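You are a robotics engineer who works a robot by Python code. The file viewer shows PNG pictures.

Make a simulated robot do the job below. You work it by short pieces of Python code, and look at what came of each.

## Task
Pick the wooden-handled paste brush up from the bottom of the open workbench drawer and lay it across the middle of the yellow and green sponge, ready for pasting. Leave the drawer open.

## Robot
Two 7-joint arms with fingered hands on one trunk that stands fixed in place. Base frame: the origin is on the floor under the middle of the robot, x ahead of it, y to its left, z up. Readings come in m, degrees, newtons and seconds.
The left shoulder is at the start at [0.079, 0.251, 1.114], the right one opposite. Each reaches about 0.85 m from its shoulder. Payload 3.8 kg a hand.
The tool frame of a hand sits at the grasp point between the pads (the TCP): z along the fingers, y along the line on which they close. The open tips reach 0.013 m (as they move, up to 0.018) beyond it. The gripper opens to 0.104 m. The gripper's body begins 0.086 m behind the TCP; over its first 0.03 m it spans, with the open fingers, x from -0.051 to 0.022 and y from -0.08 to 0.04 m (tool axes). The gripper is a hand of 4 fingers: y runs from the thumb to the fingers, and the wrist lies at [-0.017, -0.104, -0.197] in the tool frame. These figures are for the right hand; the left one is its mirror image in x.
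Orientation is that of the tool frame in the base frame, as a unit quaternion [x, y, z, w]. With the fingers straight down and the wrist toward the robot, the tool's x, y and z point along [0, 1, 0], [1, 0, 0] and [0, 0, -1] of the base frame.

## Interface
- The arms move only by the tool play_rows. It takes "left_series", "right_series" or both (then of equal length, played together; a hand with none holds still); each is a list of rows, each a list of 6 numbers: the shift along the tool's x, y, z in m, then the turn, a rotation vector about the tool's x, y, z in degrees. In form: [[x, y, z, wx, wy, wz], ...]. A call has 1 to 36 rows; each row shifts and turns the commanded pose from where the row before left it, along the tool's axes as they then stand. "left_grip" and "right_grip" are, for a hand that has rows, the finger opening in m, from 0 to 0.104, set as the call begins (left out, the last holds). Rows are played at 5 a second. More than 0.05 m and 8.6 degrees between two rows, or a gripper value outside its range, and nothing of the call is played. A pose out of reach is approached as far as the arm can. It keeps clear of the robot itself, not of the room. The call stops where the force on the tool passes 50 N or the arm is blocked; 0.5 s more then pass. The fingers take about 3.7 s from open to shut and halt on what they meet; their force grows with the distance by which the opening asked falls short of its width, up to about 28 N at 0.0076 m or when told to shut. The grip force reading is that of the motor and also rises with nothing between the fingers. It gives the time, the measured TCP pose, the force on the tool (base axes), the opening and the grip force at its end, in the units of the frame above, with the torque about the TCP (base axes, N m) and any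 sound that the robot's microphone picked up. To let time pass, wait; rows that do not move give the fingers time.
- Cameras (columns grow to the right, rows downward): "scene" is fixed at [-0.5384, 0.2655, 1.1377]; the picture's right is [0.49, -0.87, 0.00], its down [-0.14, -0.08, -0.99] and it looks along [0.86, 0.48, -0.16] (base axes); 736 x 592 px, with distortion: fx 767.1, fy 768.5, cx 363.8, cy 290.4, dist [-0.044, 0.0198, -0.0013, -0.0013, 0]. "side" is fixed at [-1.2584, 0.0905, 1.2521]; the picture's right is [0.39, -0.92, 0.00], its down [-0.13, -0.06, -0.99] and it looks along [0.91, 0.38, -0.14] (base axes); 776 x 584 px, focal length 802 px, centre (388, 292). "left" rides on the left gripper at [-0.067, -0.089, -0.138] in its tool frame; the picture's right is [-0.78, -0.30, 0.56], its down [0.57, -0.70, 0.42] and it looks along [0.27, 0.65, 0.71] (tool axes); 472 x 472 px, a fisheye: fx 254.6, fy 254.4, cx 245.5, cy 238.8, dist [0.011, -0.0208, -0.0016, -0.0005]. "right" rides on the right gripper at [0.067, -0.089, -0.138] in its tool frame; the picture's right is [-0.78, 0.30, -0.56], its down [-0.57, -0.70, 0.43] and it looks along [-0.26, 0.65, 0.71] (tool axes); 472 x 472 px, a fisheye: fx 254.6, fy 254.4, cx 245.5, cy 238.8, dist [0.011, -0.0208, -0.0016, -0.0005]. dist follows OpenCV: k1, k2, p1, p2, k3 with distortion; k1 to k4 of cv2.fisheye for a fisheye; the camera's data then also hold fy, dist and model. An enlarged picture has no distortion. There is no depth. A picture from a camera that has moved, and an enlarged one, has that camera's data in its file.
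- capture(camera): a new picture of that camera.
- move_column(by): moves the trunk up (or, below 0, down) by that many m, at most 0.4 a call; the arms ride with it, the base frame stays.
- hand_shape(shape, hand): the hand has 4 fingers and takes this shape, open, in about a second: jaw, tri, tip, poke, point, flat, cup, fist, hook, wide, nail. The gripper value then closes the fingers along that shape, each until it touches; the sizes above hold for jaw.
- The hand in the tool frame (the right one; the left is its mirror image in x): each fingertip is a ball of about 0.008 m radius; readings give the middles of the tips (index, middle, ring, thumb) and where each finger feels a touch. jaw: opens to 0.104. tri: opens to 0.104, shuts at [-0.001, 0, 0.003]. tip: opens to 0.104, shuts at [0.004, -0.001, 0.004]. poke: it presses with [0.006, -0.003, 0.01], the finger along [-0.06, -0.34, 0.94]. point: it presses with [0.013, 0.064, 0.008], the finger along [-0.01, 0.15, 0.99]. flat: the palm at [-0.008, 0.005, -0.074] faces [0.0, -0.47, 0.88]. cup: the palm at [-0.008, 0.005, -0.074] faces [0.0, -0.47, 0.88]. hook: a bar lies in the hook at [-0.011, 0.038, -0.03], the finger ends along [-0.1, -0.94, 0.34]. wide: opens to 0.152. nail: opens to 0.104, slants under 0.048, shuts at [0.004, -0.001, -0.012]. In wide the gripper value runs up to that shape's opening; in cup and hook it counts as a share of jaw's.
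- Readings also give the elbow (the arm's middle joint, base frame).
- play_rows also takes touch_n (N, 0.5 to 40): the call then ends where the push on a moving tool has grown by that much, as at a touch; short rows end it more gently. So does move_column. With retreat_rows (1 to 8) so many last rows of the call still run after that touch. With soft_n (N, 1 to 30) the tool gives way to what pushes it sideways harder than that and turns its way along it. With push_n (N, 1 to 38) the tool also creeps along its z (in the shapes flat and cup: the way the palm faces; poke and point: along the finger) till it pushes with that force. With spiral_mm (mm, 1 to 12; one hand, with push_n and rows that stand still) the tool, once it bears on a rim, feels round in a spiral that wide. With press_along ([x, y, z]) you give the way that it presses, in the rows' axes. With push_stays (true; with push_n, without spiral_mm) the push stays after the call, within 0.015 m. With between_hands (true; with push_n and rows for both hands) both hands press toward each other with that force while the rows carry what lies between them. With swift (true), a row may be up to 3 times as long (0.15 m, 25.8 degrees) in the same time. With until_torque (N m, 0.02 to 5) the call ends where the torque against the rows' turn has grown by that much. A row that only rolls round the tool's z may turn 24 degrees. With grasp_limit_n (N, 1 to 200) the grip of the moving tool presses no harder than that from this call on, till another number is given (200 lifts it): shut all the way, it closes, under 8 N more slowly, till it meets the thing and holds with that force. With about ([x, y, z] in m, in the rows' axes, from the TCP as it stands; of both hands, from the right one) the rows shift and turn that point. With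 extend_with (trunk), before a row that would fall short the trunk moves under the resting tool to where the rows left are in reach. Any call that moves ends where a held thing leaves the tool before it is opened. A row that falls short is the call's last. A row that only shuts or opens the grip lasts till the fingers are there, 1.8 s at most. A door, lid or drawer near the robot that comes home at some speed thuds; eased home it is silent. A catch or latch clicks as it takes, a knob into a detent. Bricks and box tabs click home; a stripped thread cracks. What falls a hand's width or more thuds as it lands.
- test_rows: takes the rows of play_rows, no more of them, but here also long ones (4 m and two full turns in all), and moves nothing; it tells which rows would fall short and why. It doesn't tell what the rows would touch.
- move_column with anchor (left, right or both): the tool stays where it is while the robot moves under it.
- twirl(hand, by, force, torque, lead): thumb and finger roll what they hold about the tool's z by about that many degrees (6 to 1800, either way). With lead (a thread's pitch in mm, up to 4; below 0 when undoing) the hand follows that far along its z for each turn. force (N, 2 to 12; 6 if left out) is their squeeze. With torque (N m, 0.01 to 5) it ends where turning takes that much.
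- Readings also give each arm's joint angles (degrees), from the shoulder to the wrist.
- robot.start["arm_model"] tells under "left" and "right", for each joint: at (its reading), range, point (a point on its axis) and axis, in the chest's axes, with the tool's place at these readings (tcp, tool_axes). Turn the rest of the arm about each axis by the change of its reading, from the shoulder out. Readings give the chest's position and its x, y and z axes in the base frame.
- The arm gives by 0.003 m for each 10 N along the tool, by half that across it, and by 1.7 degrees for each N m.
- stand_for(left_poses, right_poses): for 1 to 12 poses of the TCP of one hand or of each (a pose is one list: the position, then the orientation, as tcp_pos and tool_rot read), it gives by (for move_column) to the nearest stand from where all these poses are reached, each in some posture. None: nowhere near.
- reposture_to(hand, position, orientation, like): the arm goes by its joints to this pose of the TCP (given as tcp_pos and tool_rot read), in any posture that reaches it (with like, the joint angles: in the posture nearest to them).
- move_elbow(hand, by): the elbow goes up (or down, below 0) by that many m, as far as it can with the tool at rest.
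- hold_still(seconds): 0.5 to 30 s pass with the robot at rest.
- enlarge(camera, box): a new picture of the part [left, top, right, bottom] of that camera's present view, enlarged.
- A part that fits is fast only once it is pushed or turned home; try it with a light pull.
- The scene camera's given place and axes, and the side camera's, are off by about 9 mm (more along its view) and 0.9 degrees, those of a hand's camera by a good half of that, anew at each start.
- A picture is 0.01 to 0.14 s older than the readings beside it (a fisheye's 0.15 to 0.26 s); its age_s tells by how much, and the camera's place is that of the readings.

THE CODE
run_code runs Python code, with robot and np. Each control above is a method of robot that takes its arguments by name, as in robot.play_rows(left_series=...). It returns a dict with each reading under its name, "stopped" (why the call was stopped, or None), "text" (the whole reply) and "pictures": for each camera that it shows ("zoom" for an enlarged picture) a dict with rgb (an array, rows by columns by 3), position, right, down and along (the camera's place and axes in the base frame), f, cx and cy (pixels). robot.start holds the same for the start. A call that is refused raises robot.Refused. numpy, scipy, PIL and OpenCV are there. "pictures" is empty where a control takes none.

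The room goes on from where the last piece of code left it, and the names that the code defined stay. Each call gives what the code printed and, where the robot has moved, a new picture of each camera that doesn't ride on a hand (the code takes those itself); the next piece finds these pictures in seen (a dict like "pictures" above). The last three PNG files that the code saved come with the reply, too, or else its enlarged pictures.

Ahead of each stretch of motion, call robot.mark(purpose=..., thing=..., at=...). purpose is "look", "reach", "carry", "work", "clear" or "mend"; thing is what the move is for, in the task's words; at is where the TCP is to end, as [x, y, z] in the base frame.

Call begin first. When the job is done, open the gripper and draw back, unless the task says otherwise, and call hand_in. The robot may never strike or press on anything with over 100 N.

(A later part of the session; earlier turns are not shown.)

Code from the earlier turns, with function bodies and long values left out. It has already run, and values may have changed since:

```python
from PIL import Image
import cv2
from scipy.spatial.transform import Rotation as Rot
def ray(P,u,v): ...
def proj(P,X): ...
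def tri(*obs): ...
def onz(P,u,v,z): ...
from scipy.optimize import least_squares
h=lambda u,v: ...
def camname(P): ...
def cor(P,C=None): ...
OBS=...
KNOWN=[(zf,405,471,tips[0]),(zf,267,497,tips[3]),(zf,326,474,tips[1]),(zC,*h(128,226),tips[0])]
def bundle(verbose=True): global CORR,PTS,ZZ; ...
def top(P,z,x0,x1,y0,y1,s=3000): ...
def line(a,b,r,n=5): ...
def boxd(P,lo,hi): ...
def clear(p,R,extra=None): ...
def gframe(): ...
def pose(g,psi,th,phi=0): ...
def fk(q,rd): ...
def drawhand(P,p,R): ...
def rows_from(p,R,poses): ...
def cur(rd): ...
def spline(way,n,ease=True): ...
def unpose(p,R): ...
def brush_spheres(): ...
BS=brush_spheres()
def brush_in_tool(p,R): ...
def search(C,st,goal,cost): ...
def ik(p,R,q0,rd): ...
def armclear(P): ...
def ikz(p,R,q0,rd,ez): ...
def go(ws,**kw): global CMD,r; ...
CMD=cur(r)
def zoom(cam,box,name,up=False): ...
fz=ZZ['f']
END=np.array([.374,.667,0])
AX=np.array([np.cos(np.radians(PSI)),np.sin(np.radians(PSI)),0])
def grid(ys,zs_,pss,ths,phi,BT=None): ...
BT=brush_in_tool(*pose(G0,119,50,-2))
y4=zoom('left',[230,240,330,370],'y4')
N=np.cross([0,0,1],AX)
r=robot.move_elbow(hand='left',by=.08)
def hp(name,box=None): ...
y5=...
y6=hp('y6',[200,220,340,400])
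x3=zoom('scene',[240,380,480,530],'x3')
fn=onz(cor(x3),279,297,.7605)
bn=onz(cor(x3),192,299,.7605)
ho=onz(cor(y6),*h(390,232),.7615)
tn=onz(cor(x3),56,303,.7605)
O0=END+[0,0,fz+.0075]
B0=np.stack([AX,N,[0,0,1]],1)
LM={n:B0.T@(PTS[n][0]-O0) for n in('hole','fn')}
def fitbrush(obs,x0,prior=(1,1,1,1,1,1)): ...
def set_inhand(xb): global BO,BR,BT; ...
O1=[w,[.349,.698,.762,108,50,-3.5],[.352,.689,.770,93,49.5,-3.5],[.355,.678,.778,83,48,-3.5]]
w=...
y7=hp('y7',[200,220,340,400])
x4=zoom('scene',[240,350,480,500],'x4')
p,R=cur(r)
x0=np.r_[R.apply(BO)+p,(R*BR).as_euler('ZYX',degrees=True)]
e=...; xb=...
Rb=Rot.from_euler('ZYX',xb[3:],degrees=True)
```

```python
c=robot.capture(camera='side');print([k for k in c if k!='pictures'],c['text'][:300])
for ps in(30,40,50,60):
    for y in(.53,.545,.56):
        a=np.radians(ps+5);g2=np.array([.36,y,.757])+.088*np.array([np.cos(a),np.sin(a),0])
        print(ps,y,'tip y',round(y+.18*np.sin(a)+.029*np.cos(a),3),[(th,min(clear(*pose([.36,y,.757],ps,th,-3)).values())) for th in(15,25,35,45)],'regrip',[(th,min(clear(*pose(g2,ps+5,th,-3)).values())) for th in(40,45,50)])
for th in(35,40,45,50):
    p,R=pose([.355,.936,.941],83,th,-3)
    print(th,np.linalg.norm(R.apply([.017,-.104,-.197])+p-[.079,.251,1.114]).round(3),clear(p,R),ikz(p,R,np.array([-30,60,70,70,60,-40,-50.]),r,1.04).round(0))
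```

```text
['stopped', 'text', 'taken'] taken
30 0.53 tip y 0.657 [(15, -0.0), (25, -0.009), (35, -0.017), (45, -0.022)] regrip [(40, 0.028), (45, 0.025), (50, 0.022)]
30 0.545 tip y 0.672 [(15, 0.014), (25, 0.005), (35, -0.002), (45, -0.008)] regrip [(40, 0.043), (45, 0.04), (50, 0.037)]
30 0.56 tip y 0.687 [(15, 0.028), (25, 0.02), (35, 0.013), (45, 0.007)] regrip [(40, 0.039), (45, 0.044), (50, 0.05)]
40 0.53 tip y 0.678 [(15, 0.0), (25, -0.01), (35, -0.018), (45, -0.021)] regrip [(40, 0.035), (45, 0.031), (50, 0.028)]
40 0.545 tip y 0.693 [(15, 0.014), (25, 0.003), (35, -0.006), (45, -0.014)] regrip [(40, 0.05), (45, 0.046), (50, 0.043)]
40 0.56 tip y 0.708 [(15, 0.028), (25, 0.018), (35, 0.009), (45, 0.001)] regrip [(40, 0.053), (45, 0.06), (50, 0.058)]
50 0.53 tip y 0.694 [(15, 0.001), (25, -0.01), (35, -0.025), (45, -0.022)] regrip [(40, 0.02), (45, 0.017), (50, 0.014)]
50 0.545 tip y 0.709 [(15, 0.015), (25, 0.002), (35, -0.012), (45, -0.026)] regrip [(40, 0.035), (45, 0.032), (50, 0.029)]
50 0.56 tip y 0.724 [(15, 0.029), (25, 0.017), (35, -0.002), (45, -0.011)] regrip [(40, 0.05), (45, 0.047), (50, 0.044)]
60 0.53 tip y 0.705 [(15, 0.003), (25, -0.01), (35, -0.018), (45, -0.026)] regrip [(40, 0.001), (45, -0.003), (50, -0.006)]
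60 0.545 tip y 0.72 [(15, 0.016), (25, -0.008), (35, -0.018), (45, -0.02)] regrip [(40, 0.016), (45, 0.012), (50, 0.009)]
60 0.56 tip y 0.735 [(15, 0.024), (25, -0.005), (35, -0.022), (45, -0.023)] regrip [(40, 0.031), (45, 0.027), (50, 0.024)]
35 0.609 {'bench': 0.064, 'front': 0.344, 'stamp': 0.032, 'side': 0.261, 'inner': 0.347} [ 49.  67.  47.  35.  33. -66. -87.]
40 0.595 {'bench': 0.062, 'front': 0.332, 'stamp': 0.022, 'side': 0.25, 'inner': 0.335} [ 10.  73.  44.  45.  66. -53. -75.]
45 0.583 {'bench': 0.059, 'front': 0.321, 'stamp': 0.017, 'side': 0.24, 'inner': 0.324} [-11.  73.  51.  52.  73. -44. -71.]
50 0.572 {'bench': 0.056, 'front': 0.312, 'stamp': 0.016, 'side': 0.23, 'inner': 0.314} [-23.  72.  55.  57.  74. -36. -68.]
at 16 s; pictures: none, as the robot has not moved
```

```python
w=unpose(*CMD)
DR=[w,[.355,.645,.772,66,46,-3.5],[.355,.608,.764,51,44.5,-3.5],[.355,.585,.7555,41,44,-3.5]]
a=np.radians(46);d=np.array([np.cos(a),np.sin(a),0]);g2=np.array([.355,.585,.757])+.09*d
RG=[DR[-1],[*g2,46,44,-3]]
UP=[RG[-1],[.41,.615,.80,46,44,-3],[.405,.595,.86,46,44,-3],[.40,.595,.92,46,44,-3],[.39,.66,.975,56,44,-3],[.37,.82,.985,75,44,-3],[.355,.93,.96,83,44,-3]]
route=np.r_[spline(DR,12),spline(RG,5),spline(UP,20)]
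q=np.array(r['left_joint angles'])
for i,w in enumerate(route):
    p,R=pose(w[:3],*w[3:]);q=ik(p,R,q,r);P=fk(q,r)[2]
    print(i,w.round(3),min(clear(p,R).items(),key=lambda a:a[1]),q.round(0),P[3].round(2),min(armclear(P).values()))
print(robot.test_rows(left_series=rows_from(*CMD,[pose(w[:3],*w[3:]) for w in route[1:]]).tolist())['text'])
```

```text
0 [ 0.355  0.674  0.777 80.843 47.728 -3.5  ] ('inner', 0.023) [-53.  57.  39. 114.  -1. -39.  25.] [-0.05  0.53  1.02] 0.059
1 [ 0.355  0.669  0.777 77.958 47.373 -3.5  ] ('inner', 0.024) [-55.  57.  40. 114.  -0. -36.  24.] [-0.06  0.53  1.02] 0.061
2 [ 0.355  0.663  0.775 74.49  46.958 -3.5  ] ('inner', 0.025) [-57.  57.  41. 115.   0. -32.  22.] [-0.06  0.53  1.03] 0.063
3 [ 0.355  0.655  0.774 70.584 46.507 -3.5  ] ('inner', 0.027) [-59.  56.  43. 115.   1. -27.  21.] [-0.06  0.53  1.03] 0.065
4 [ 0.355  0.646  0.772 66.385 46.042 -3.5  ] ('inner', 0.028) [-62.  57.  44. 114.   1. -23.  20.] [-0.07  0.53  1.04] 0.067
5 [ 0.355  0.636  0.77  62.038 45.56  -3.5  ] ('inner', 0.03) [-65.  57.  45. 114.   2. -18.  19.] [-0.07  0.53  1.05] 0.068
6 [ 0.355  0.625  0.768 57.69  45.084 -3.5  ] ('inner', 0.031) [-66.  57.  45. 114.   5. -14.  14.] [-0.07  0.53  1.05] 0.069
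7 [ 0.355  0.614  0.766 53.484 44.686 -3.5  ] ('inner', 0.033) [-66.  56.  45. 114.  16. -10.   1.] [-0.07  0.53  1.05] 0.07
8 [ 0.355  0.605  0.763 49.564 44.409 -3.5  ] ('inner', 0.035) [-66.  56.  45. 113.  35.  -7. -20.] [-0.07  0.53  1.05] 0.071
9 [ 0.355  0.597  0.76  46.078 44.21  -3.5  ] ('inner', 0.035) [-66.  56.  45. 113.  66.  -5. -52.] [-0.07  0.53  1.05] 0.072
10 [ 0.355  0.59   0.758 43.174 44.077 -3.5  ] ('inner', 0.03) [-59.  52.  43. 112.  90. -12. -82.] [-0.08  0.52  1.02] 0.073
11 [ 0.355  0.585  0.756 41.    44.    -3.5  ] ('inner', 0.026) [-56.  50.  43. 111.  96. -16. -90.] [-0.09  0.51  1.01] 0.072
12 [ 0.365  0.595  0.756 41.76  44.    -3.424] ('inner', 0.036) [-54.  52.  42. 109.  96. -16. -89.] [-0.08  0.52  1.01] 0.077
13 [ 0.379  0.609  0.756 42.88  44.    -3.312] ('inner', 0.05) [-52.  54.  41. 106.  97. -15. -88.] [-0.06  0.52  1.01] 0.069
14 [ 0.394  0.625  0.756 44.12  44.    -3.188] ('bench', 0.054) [-49.  57.  39. 102.  98. -15. -88.] [-0.05  0.53  1.01] 0.056
15 [ 0.408  0.64   0.757 45.24  44.    -3.076] ('bench', 0.042) [-46.  59.  37.  98.  99. -15. -88.] [-0.03  0.54  1.01] 0.045
16 [ 0.418  0.65   0.757 46.    44.    -3.   ] ('bench', 0.033) [-44.  61.  35.  96. 100. -15. -88.] [-0.02  0.54  1.01] 0.037
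17 [ 0.415  0.638  0.768 46.    44.    -3.   ] ('bench', 0.044) [-49.  62.  39. 100.  93. -14. -79.] [-0.02  0.54  1.02] 0.05
18 [ 0.412  0.626  0.783 46.    44.    -3.   ] ('bench', 0.057) [-50.  60.  42. 104.  83. -16. -68.] [-0.03  0.54  1.02] 0.066
19 [ 0.41   0.615  0.801 46.    44.    -3.   ] ('inner', 0.06) [-50.  57.  46. 109.  76. -21. -62.] [-0.04  0.53  1.02] 0.083
20 [ 0.408  0.604  0.824 46.    44.    -3.   ] ('front', 0.058) [-51.  56.  50. 113.  72. -25. -57.] [-0.05  0.53  1.01] 0.103
21 [ 0.406  0.596  0.851 46.    44.    -3.   ] ('front', 0.064) [-51.  55.  55. 117.  71. -30. -54.] [-0.06  0.53  1.02] 0.125
22 [ 0.403  0.595  0.881 46.    44.    -3.   ] ('front', 0.084) [-52.  54.  61. 119.  73. -35. -54.] [-0.06  0.53  1.02] 0.135
23 [ 0.401  0.595  0.913 46.    44.    -3.   ] ('front', 0.105) [-53.  54.  67. 121.  76. -40. -53.] [-0.06  0.53  1.02] 0.138
24 [ 0.397  0.603  0.94  47.325 44.    -3.   ] ('front', 0.131) [-53.  55.  72. 121.  78. -44. -52.] [-0.06  0.53  1.03] 0.141
25 [ 0.394  0.632  0.964 51.913 44.    -3.   ] ('bench', 0.134) [-52.  56.  76. 118.  77. -48. -49.] [-0.05  0.53  1.03] 0.144
26 [ 0.389  0.664  0.976 56.601 44.    -3.   ] ('bench', 0.12) [-52.  58.  79. 114.  76. -50. -48.] [-0.05  0.54  1.04] 0.146
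27 [ 0.385  0.695  0.979 60.77  44.    -3.   ] ('bench', 0.108) [-52.  59.  79. 110.  74. -50. -47.] [-0.04  0.54  1.04] 0.148
28 [ 0.381  0.728  0.982 65.02  44.    -3.   ] ('bench', 0.101) [-52.  60.  80. 104.  73. -50. -46.] [-0.04  0.55  1.04] 0.15
29 [ 0.377  0.762  0.984 69.034 44.    -3.   ] ('bench', 0.102) [-52.  62.  80.  99.  72. -49. -46.] [-0.03  0.55  1.05] 0.153
30 [ 0.373  0.794  0.985 72.541 44.    -3.   ] ('bench', 0.103) [-51.  64.  80.  92.  72. -48. -47.] [-0.02  0.55  1.05] 0.152
31 [ 0.369  0.824  0.985 75.345 44.    -3.   ] ('stamp', 0.091) [-51.  67.  79.  86.  73. -47. -49.] [-0.01  0.56  1.06] 0.14
32 [ 0.366  0.851  0.982 77.619 44.    -3.   ] ('stamp', 0.078) [-51.  69.  78.  79.  74. -46. -51.] [0.01 0.56 1.06] 0.128
33 [ 0.363  0.875  0.977 79.508 44.    -3.   ] ('stamp', 0.069) [-50.  71.  77.  73.  76. -44. -54.] [0.02 0.57 1.07] 0.115
34 [ 0.36   0.897  0.971 81.016 44.    -3.   ] ('stamp', 0.064) [-49.  74.  75.  66.  79. -42. -57.] [0.03 0.57 1.07] 0.105
35 [ 0.357  0.915  0.965 82.168 44.    -3.   ] ('stamp', 0.048) [-49.  76.  72.  60.  83. -40. -61.] [0.04 0.57 1.08] 0.096
36 [ 0.355  0.93   0.96  83.    44.    -3.   ] ('stamp', 0.035) [-48.  79.  69.  54.  88. -38. -66.] [0.05 0.57 1.08] 0.09
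every row is in reach
left fingertips at the last pose, as now bent (base frame): [[0.371, 0.927, 0.961], [0.348, 0.899, 1.017], [0.343, 0.908, 1.034], [0.332, 0.933, 0.964]]
at 16 s; pictures: scene, side
```

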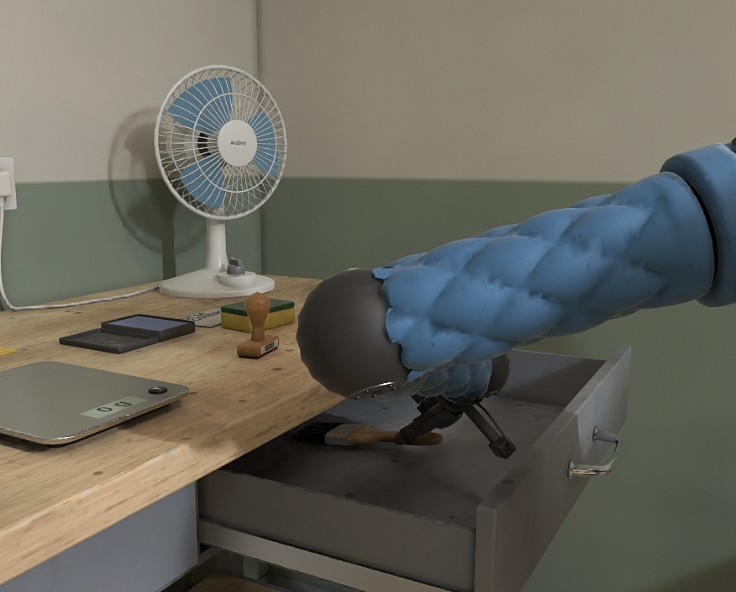

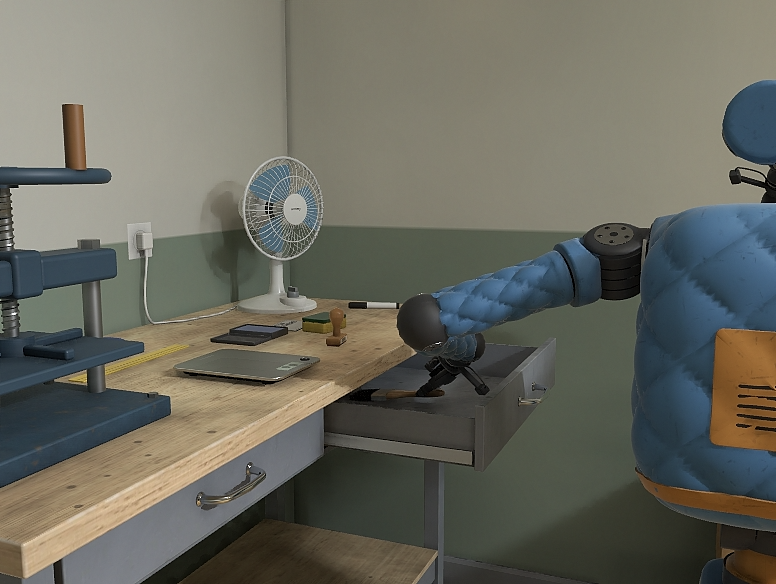

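```python
w=unpose(*CMD)
DR=[w,[.353,.645,.772,67,46,-3.5],[.351,.612,.764,55,44.5,-3.5],[.35,.595,.7553,48,43.5,-3.5]]
print([min(clear(*pose(w[:3],*w[3:])).values()) for w in spline(DR,11)])
robot.mark(purpose='work',thing='wooden-handled paste brush (slide it out from under the bench top)',at=pose(DR[-1][:3],*DR[-1][3:])[0].round(3).tolist())
go(spline(DR,11))
y8=hp('y8',[200,220,340,400])
x7=zoom('scene',[370,370,530,490],'x7')
x8=zoom('side',[385,360,495,443],'x8')
```

```text
[0.023, 0.024, 0.024, 0.025, 0.026, 0.026, 0.026, 0.026, 0.028, 0.029, 0.031]
t: 18.4
left_tcp_pos: [0.3514, 0.5931, 0.7635]
left_tool_rot: [0.818, 0.438, 0.348, -0.133]
left_ft_force: [0.5, -0.1, 0.5]
left_moment: [0.03, -0.04, 0.04]
left_width: 0.0212
left_finger_force: 12.5
left_shape: tip
left_fingertips: [[-0.0087, 0.0156, 0.0041], [0.0113, -0.0024, -0.0568], [0.0297, -0.0046, -0.0639], [0.0012, -0.0231, 0.0021]]
left_touch: [[-0.0069, 0.0097, 0.0036], -, -, [-0.0017, -0.0173, 0.0047]]
left_joint angles: [-66.5, 54.7, 44.4, 114.6, 42.0, -6.1, -28.0]
left_elbow: [-0.079, 0.5247, 1.0524]
left joints allow a turn about the tool's z of: [0.0, -70.0]
trunk travel left (down, up): [-0.267, 0.489]
chest position: [0.0617, 0.0017, 1.1174]
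chest axes: [[0.9872, -0.0002, -0.1594], [0.0, 1.0, -0.0014], [0.1594, 0.0014, 0.9872]]
grip pose [ 0.3504  0.5928  0.7576 47.9387 43.7623 -3.3335] stopped None
at 18 s; pictures: scene, side, y8.png, x7.png, x8.png
```

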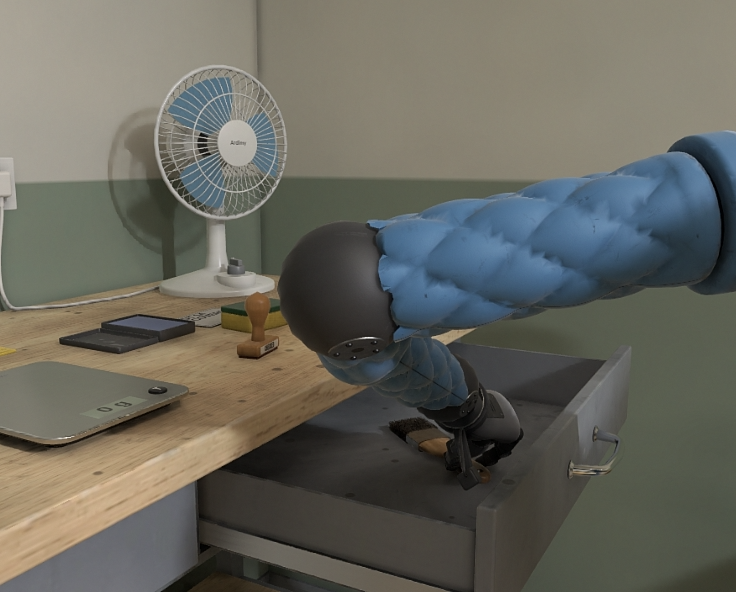

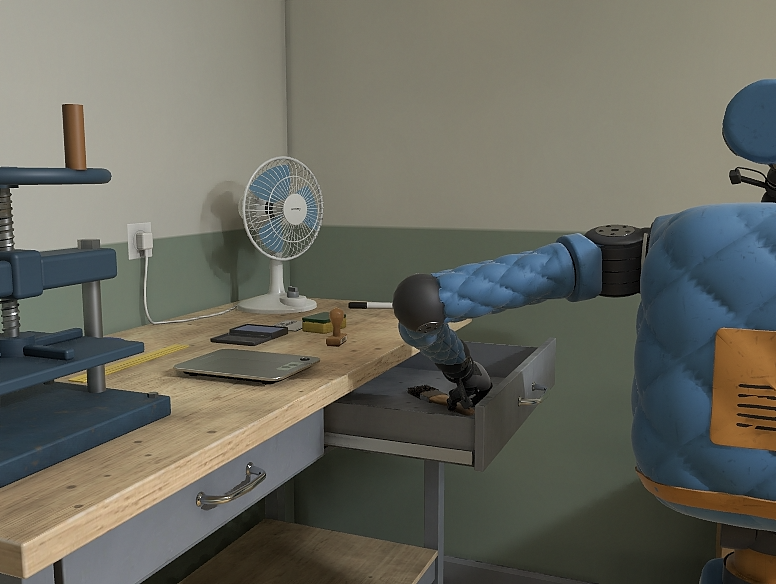

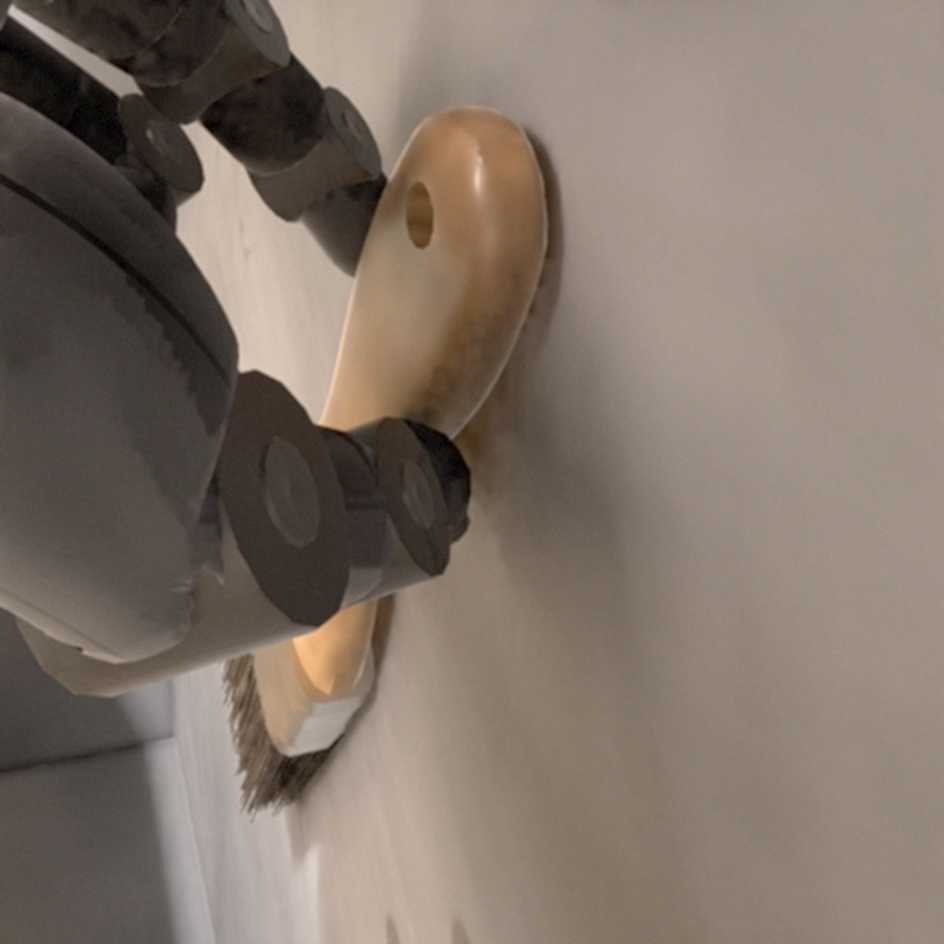

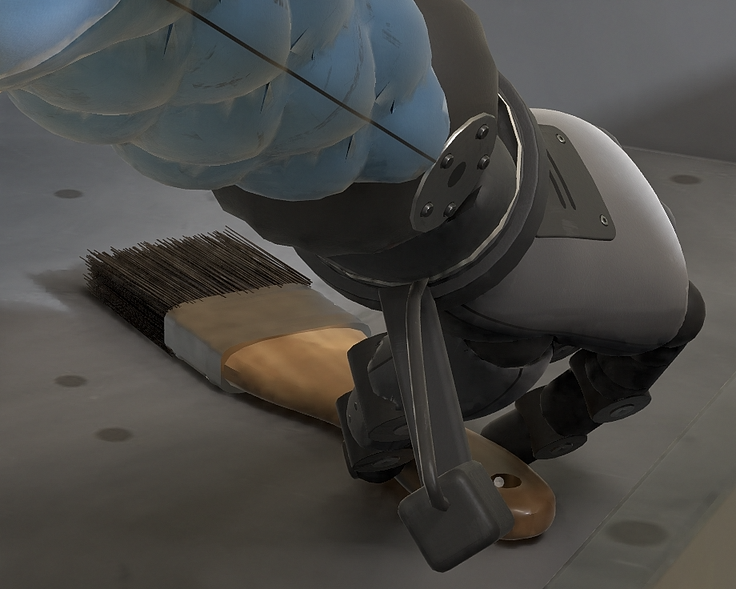

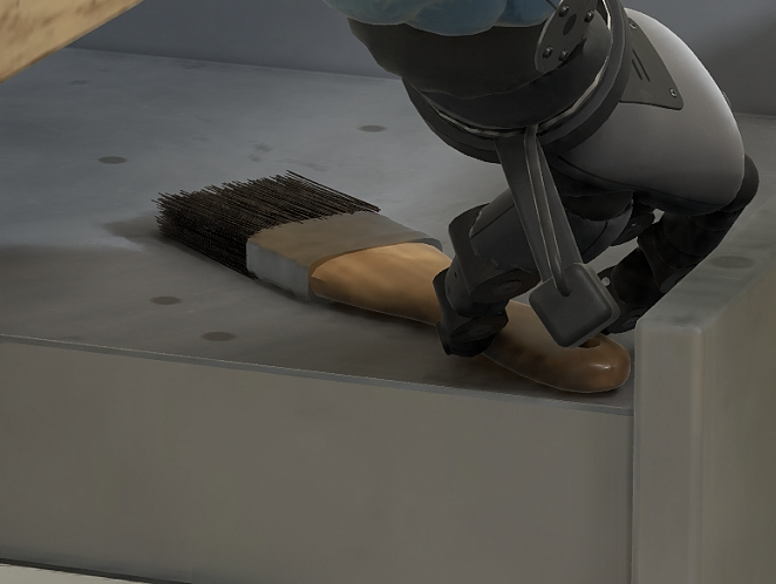

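```python
LM['ff']=LM['fn']*[1,-1,1];LM['bf']=LM['bn']*[1,-1,1]
xb,e=fitbrush([('fn',x7,223,356),('bn',x7,165,315),('ff',x7,368,326),('hole',x7,503,480),('hole',y8,*h(419,215)),('fn',y8,*h(313,702)),('bn',y8,*h(284,754)),('fn',x8,310,266),('ff',x8,439,241),('bn',x8,248,238)],np.array([.32,.556,.755,54,0,0]));print(xb.round(4),e)
Rb=Rot.from_euler('ZYX',xb[3:],degrees=True)
print(Rb.apply([[.133,0,0],[.222,0,0]])+xb[:3])
p,R=cur(r);print('grip in brush frame',Rb.inv().apply(R.apply(np.array(r['left_fingertips'])[[0,3]])+p-xb[:3]))
Image.fromarray(top(x7,.762,.30,.50,.54,.78)).save('t1.png')
```

```text
[ 0.3116  0.5601  0.7574 52.0905  0.2708 -1.2051] 0.9163237642432418
[[0.39332866 0.66505112 0.75681417]
 [0.44801103 0.73526979 0.75639351]]
grip in brush frame [[ 0.04763185 -0.02754052 -0.00186557]
 [ 0.05186835  0.01181906  0.00384191]]
at 18 s; pictures: t1.png
```

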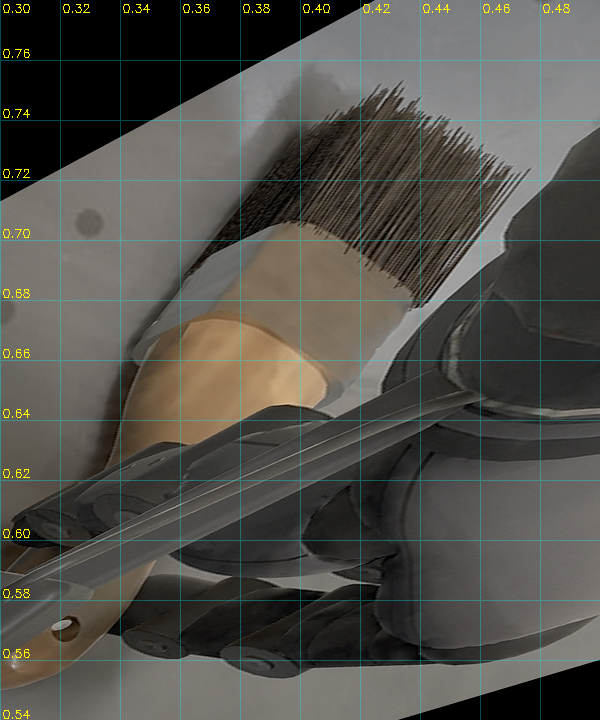

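```python
def overlay(P,name,xb=None,sc=1):
    p,R=cur(r);Q=cor(P);im=P['rgb'].astype(float);im=(255*(im/im.max())**.7).astype(np.uint8)
    im=cv2.resize(im,None,fx=sc,fy=sc,interpolation=cv2.INTER_CUBIC)
    W=R.apply(np.array(r['left_fingertips'])[[0,3]])+p
    for w,uv in zip(W,proj(Q,W)*sc):cv2.circle(im,(int(uv[0]),int(uv[1])),int(sc*.008*P['f']/((w-Q['position'])@Q['along'])),(255,255,0),1)
    if camname(P)!='left':
        uv=proj(Q,R.apply([-.067,-.089,-.138])+p)[0]*sc;cv2.circle(im,(int(uv[0]),int(uv[1])),4,(255,0,0),-1)
    if xb is not None:
        Rb=Rot.from_euler('ZYX',xb[3:],degrees=True)
        for uv in proj(Q,Rb.apply(np.array(list(LM.values())))+xb[:3])*sc:cv2.circle(im,(int(uv[0]),int(uv[1])),3,(0,255,255),-1)
    for n in('sE','sC','sD','sB'):
        uv=proj(Q,PTS[n][0])[0]*sc
        if abs(uv).max()<5000:cv2.circle(im,(int(uv[0]),int(uv[1])),3,(0,255,0),-1)
    Image.fromarray(im).save(name+'.png')
overlay(x7,'o1',xb);overlay(x8,'o2',xb);overlay(y8,'o3',xb,2)
```

```text
at 18 s; pictures: o1.png, o2.png, o3.png
```

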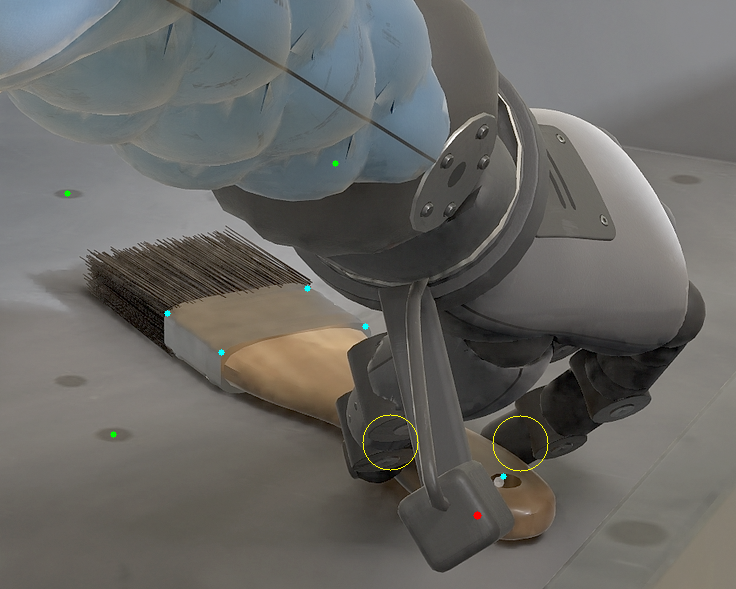

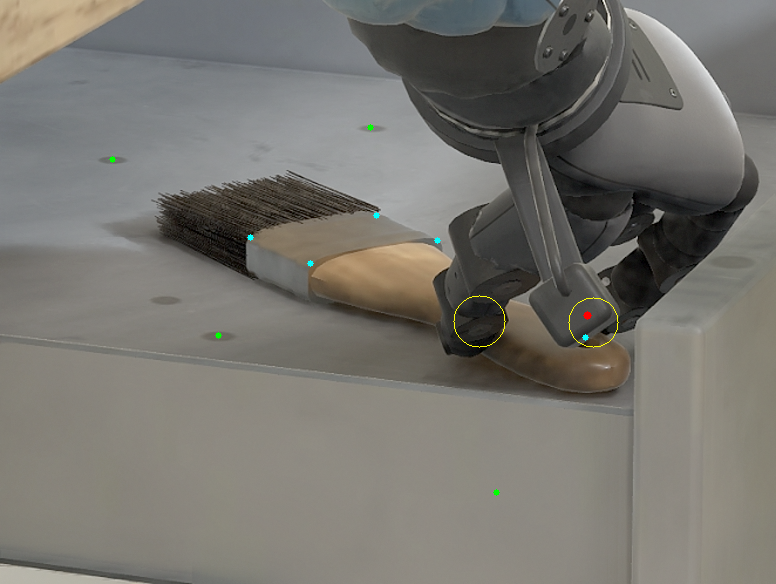

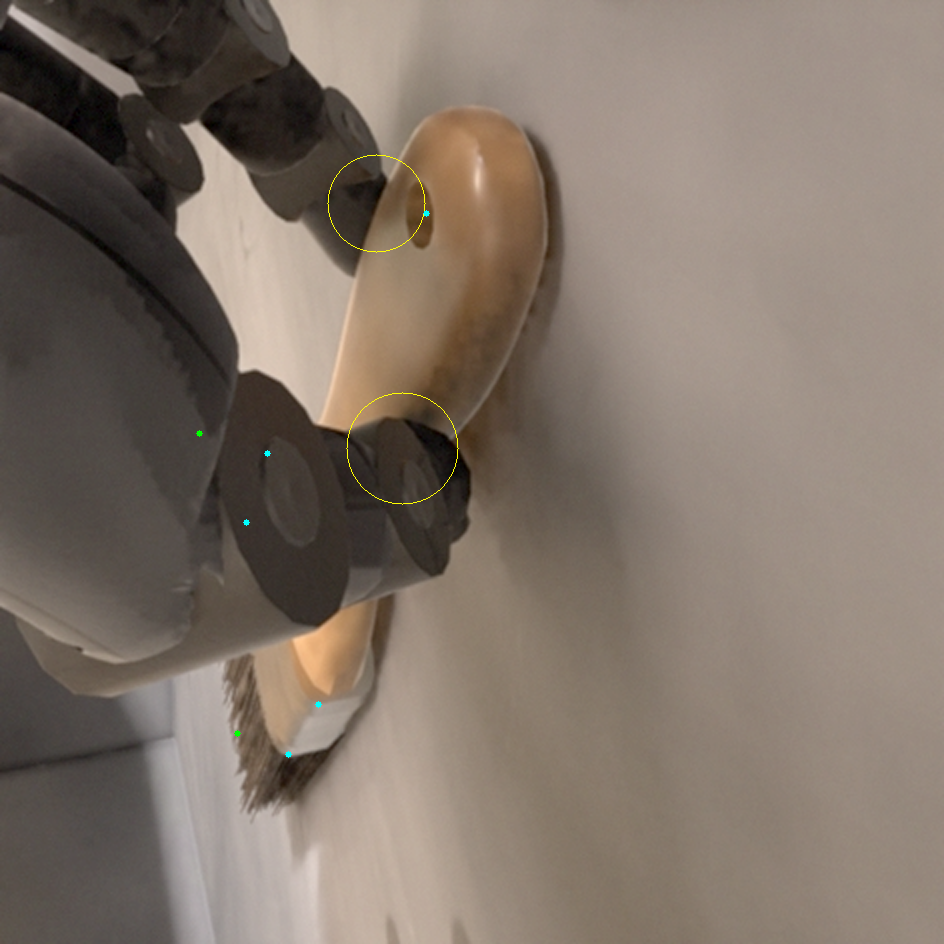

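```python
p,R=cur(r);tp=R.apply(np.array(r['left_fingertips'])[[0,3]])+p
KNOWN+=[(y8,*h(415,482),tp[1]),(y8,*h(364,230),tp[0]),(x7,373,450,tp[1]),(x7,505,443,tp[0]),(x8,463,327,tp[1])]
mid=tp.mean(0);off=p-CMD[0];print(mid,off)
IDX=np.array([-.0098,.0290,.0042]);THB=np.array([0,-.0345,.0027])
a=np.radians(52.1);d=np.array([np.cos(a),np.sin(a),0])
g2=mid+.087*d;g2[2]=.7582
w=unpose(*CMD);print(w)
w2=np.r_[g2-[0,-.001,.0025],52,44,-1.5]
wm=(w+w2)/2;wm[2]+=.002
print(clear(*pose(g2,52,44,-1.5)))
robot.mark(purpose='reach',thing='wooden-handled paste brush (regrip at its balance point)',at=pose(g2,52,44,-1.5)[0].round(3).tolist())
go(np.r_[[w]*3,spline([w,wm,w2],7)],left_grip=.07)
y9=hp('y9',[200,200,400,400]);overlay(y9,'y9',None,2)
x9=zoom('scene',[350,370,510,490],'x9');overlay(x9,'x9')
x10=zoom('side',[375,360,485,443],'x10')
```

```text
[0.34836676 0.59455751 0.75836092] [ 0.00035311 -0.00223695  0.00227902]
[ 0.34851925  0.59566656  0.75514007 48.97577005 43.50694154 -2.18964636]
{'bench': 0.027, 'front': 0.098, 'stamp': 0.145, 'side': 0.161, 'inner': 0.09}
t: 22.1
left_tcp_pos: [0.4022, 0.6632, 0.7642]
left_tool_rot: [0.805, 0.46, 0.348, -0.142]
left_ft_force: [0.0, -0.8, -0.6]
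left_moment: [-0.02, 0.01, 0.0]
left_width: 0.0692
left_finger_force: 0.0
left_shape: tip
left_fingertips: [[-0.0113, 0.0419, 0.0046], [0.0118, -0.0039, -0.0455], [0.0297, -0.0069, -0.0537], [0.0001, -0.0435, 0.0033]]
left_joint angles: [-66.6, 68.6, 44.0, 98.3, 47.5, 0.2, -22.6]
left_elbow: [-0.0139, 0.5574, 1.0683]
left joints allow a turn about the tool's z of: [0.0, -90.0]
trunk travel left (down, up): [-0.267, 0.489]
chest position: [0.062, 0.002, 1.1174]
chest axes: [[0.9872, -0.0003, -0.1596], [0.0, 1.0, -0.0017], [0.1596, 0.0017, 0.9872]]
grip pose [ 0.3997  0.6634  0.7581 51.9941 44.1489 -1.8136] stopped None
at 22 s; pictures: scene, side, y9.png, x9.png, x10.png
```

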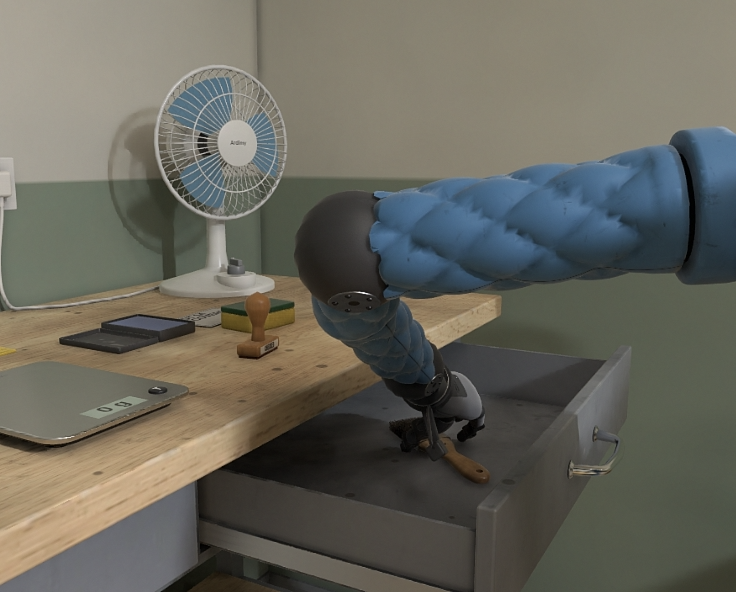

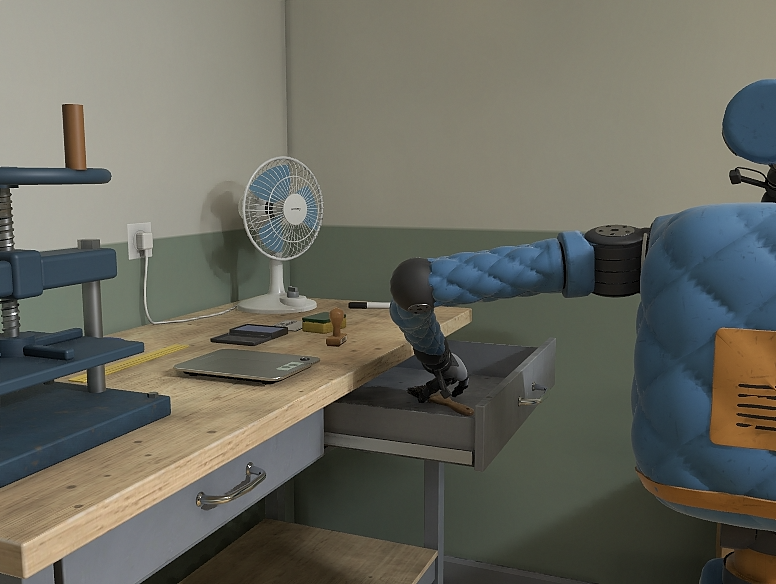

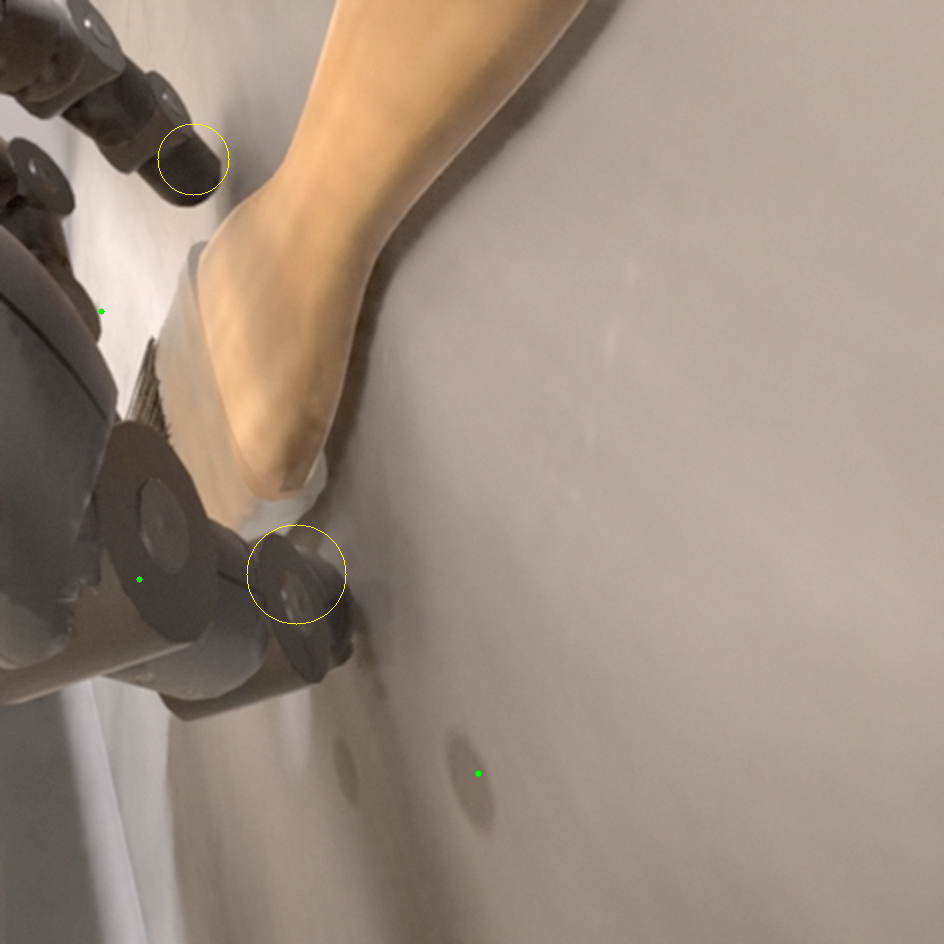

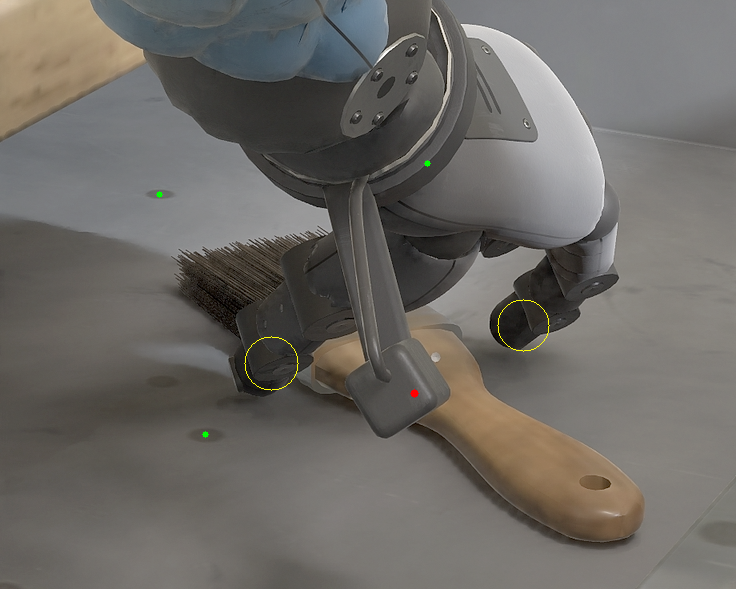

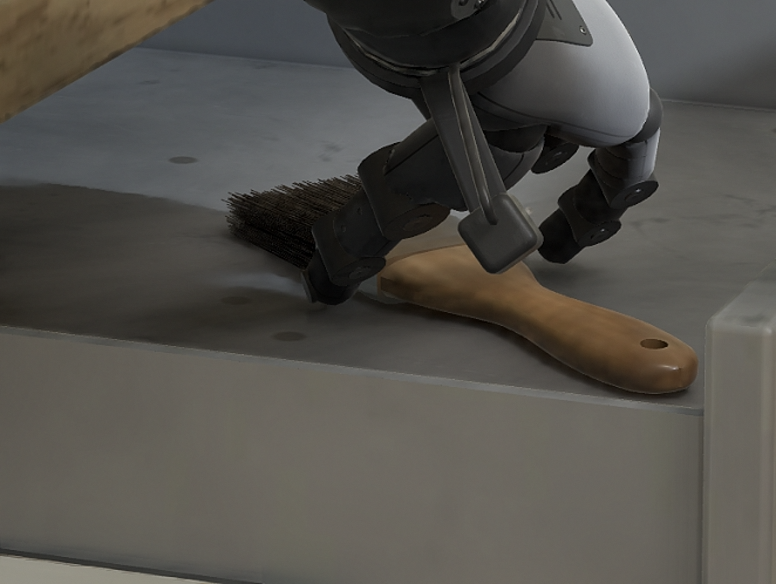

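```python
p,R=cur(r);tp=R.apply(np.array(r['left_fingertips'])[[0,3]])+p
KNOWN+=[(y9,*h(187,172),tp[0]),(y9,*h(303,608),tp[1]),(x9,515,324,tp[0]),(x9,258,370,tp[1]),(x10,560,241,tp[0]),(x10,331,281,tp[1])]
OBS['sE'][1].append((y9,*h(469,783)));OBS['sE'][1].append((y7,*h(610,451)));OBS['sE'][1].append((y4,*h(586,604)));OBS['hole'][1].append((y4,*h(428,258)));OBS['hole'][1].append((y5,*h(380,161)))
bundle();fz=ZZ['f'];bz=ZZ['b']
ob=[('fn',x7,223,356),('bn',x7,165,315),('ff',x9,458,327),('hole',x9,595,482),('fn',y9,*h(262,502)),('ff',y9,*h(194,247)),('fn',x10,379,266),('hole',x10,653,343)]
xb,e=fitbrush(ob,np.array([.315,.556,fz+.0075,52,0,0]),(1,1,10,1,10,10));print(xb.round(4),e)
Rb=Rot.from_euler('ZYX',xb[3:],degrees=True)
print('grip in brush frame',Rb.inv().apply(tp-xb[:3]))
print(tri((cor(y9),*h(187,172)),(cor(x9),515,324),(cor(x10),560,241)),tri((cor(y9),*h(303,608)),(cor(x9),258,370),(cor(x10),331,281)),tp)
```

```text
scene [ 4.6 -2.  13.2] [-0.17  0.67 -0.12]
side [0.9 2.5 0.3] [ 0.08  0.08 -0.07]
left [-2.1 -2.   9.5] [ 0.39 -0.06  0.18]
{'b': np.float64(0.9000758859615099), 'f': np.float64(0.7474781160600823), 't': np.float64(0.8583930741596792)}
k1 [0.2593 0.8048 0.9001] [0.3 0.4 0.3 0.3]
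k2 [0.1785 0.7667 0.9001] [0.1 0.2 0.2 0.1 0.1]
k3 [0.2153 0.7286 0.9   ] [0.3 0.1 0.6 0.1 0.7]
k4 [0.2947 0.936  0.9002] [0.3 0.7 0.6]
sA [0.2165 0.6909 0.7473] [0.4 0.  0.2]
sB [0.2208 0.5629 0.7474] [0.1 0.1]
sC [0.5225 0.8016 0.7475] [0.1 0.1]
sD [0.6008 0.7338 0.7474] [0.4 0.4 0.7]
sE [0.3359 0.6912 0.7476] [0.3 0.3 0.3 0.5 2.3 1.3]
hf [0.4232 0.4517 0.7999] [0.4 0.5 0.1]
hn [0.2946 0.4514 0.799 ] [0.2 0.6 0.3]
ffi [0.6748 0.4702 0.8583] [0.3 0.4 0.5 0.6]
fspot [0.0966 0.461  0.8585] [0.3 0.4 0.7]
stamp [0.2282 0.8291 0.9774] [0.4 0.3 0.4]
sF [0.6445 0.6195 0.7476] [1.2 0.1 1.2 0.3]
fn [0.2783 0.7506 0.7602] [0.2 0.1 0.2]
sG [0.56   0.5378 0.7475] [0.6 0.6]
hole [0.3707 0.6759 0.7612] [0.4 0.5 0.3 1.9 1.9]
0 [0.36689458 0.44189458 1.1254341 ] 1.9
1 [0.24769822 0.45399822 1.12808558] 1.4
2 [0.36819399 0.46569399 1.12499859] 1.4
3 [0.36689458 0.44189458 1.1254341 ] 2.6
4 [0.33410438 0.60836362 0.76079008] 1.7
5 [0.36262914 0.58075139 0.75593176] 2.1
6 [0.33410438 0.60836362 0.76079008] 2.0
7 [0.36262914 0.58075139 0.75593176] 2.0
8 [0.33410438 0.60836362 0.76079008] 2.5
9 [0.4355278  0.63598112 0.75693018] 1.6
10 [0.36716735 0.688428   0.75792213] 1.0
11 [0.4355278  0.63598112 0.75693018] 1.6
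12 [0.36716735 0.688428   0.75792213] 1.3
13 [0.4355278  0.63598112 0.75693018] 1.5
14 [0.36716735 0.688428   0.75792213] 0.9
[ 3.16200e-01  5.59400e-01  7.55800e-01  5.19302e+01 -1.10000e-02
 -6.09100e-01] 0.7922427827088407
grip in brush frame [[ 0.13384573 -0.04668666  0.0006576 ]
 [ 0.1329827   0.03945523  0.00256563]]
(array([0.4351, 0.6353, 0.7587]), [0.0001, 0.0002, 0.0001]) (array([0.3666, 0.6889, 0.7572]), [0.0001, 0.0002, 0.0002]) [[0.4355278  0.63598112 0.75693018]
 [0.36716735 0.688428   0.75792213]]
at 22 s; pictures: none, as the robot has not moved
```

```python
w=unpose(*CMD);n2=np.cross([0,0,1],d)
w2=w.copy();w2[:3]+=.0015*d+.003*n2+[0,0,-.0005];w2[5]-=.5
go(np.r_[spline([w,w2],2),[w2]*5],left_grip=0.0)
y10=hp('y10',[200,200,400,400])
x11=zoom('scene',[350,370,510,490],'x11')
p,R=cur(r);tp=R.apply(np.array(r['left_fingertips'])[[0,3]])+p
print('grip in brush frame',Rb.inv().apply(tp-xb[:3]))
```

```text
t: 23.9
left_tcp_pos: [0.4021, 0.6663, 0.7633]
left_tool_rot: [0.804, 0.46, 0.349, -0.141]
left_ft_force: [0.5, -0.9, 1.1]
left_mean force: [0.34, -0.32, 0.71]
left_moment: [-0.01, -0.01, 0.01]
left_width: 0.0391
left_finger_force: 22.6
left_shape: tip
left_fingertips: [[-0.0092, 0.0263, 0.0044], [0.011, -0.0026, -0.0513], [0.029, -0.0071, -0.0598], [0.0043, -0.0329, 0.0032]]
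left_touch: [[-0.0086, 0.0232, 0.0056], -, -, [0.0032, -0.0268, 0.0027]]
left_joint angles: [-67.2, 69.0, 43.9, 97.4, 47.6, 1.3, -22.3]
left_elbow: [-0.0084, 0.5574, 1.0708]
left joints allow a turn about the tool's z of: [0.0, -90.0]
trunk travel left (down, up): [-0.267, 0.489]
chest position: [0.062, 0.0019, 1.1174]
chest axes: [[0.9872, -0.0003, -0.1596], [0.0, 1.0, -0.0016], [0.1596, 0.0016, 0.9872]]
grip pose [ 0.3997  0.6665  0.7572 51.9936 44.2444 -1.6536] stopped None
grip in brush frame [[ 0.13611551 -0.02896939  0.00018639]
 [ 0.13928813  0.03145211  0.00543111]]
at 24 s; pictures: scene, side, y10.png, x11.png
```

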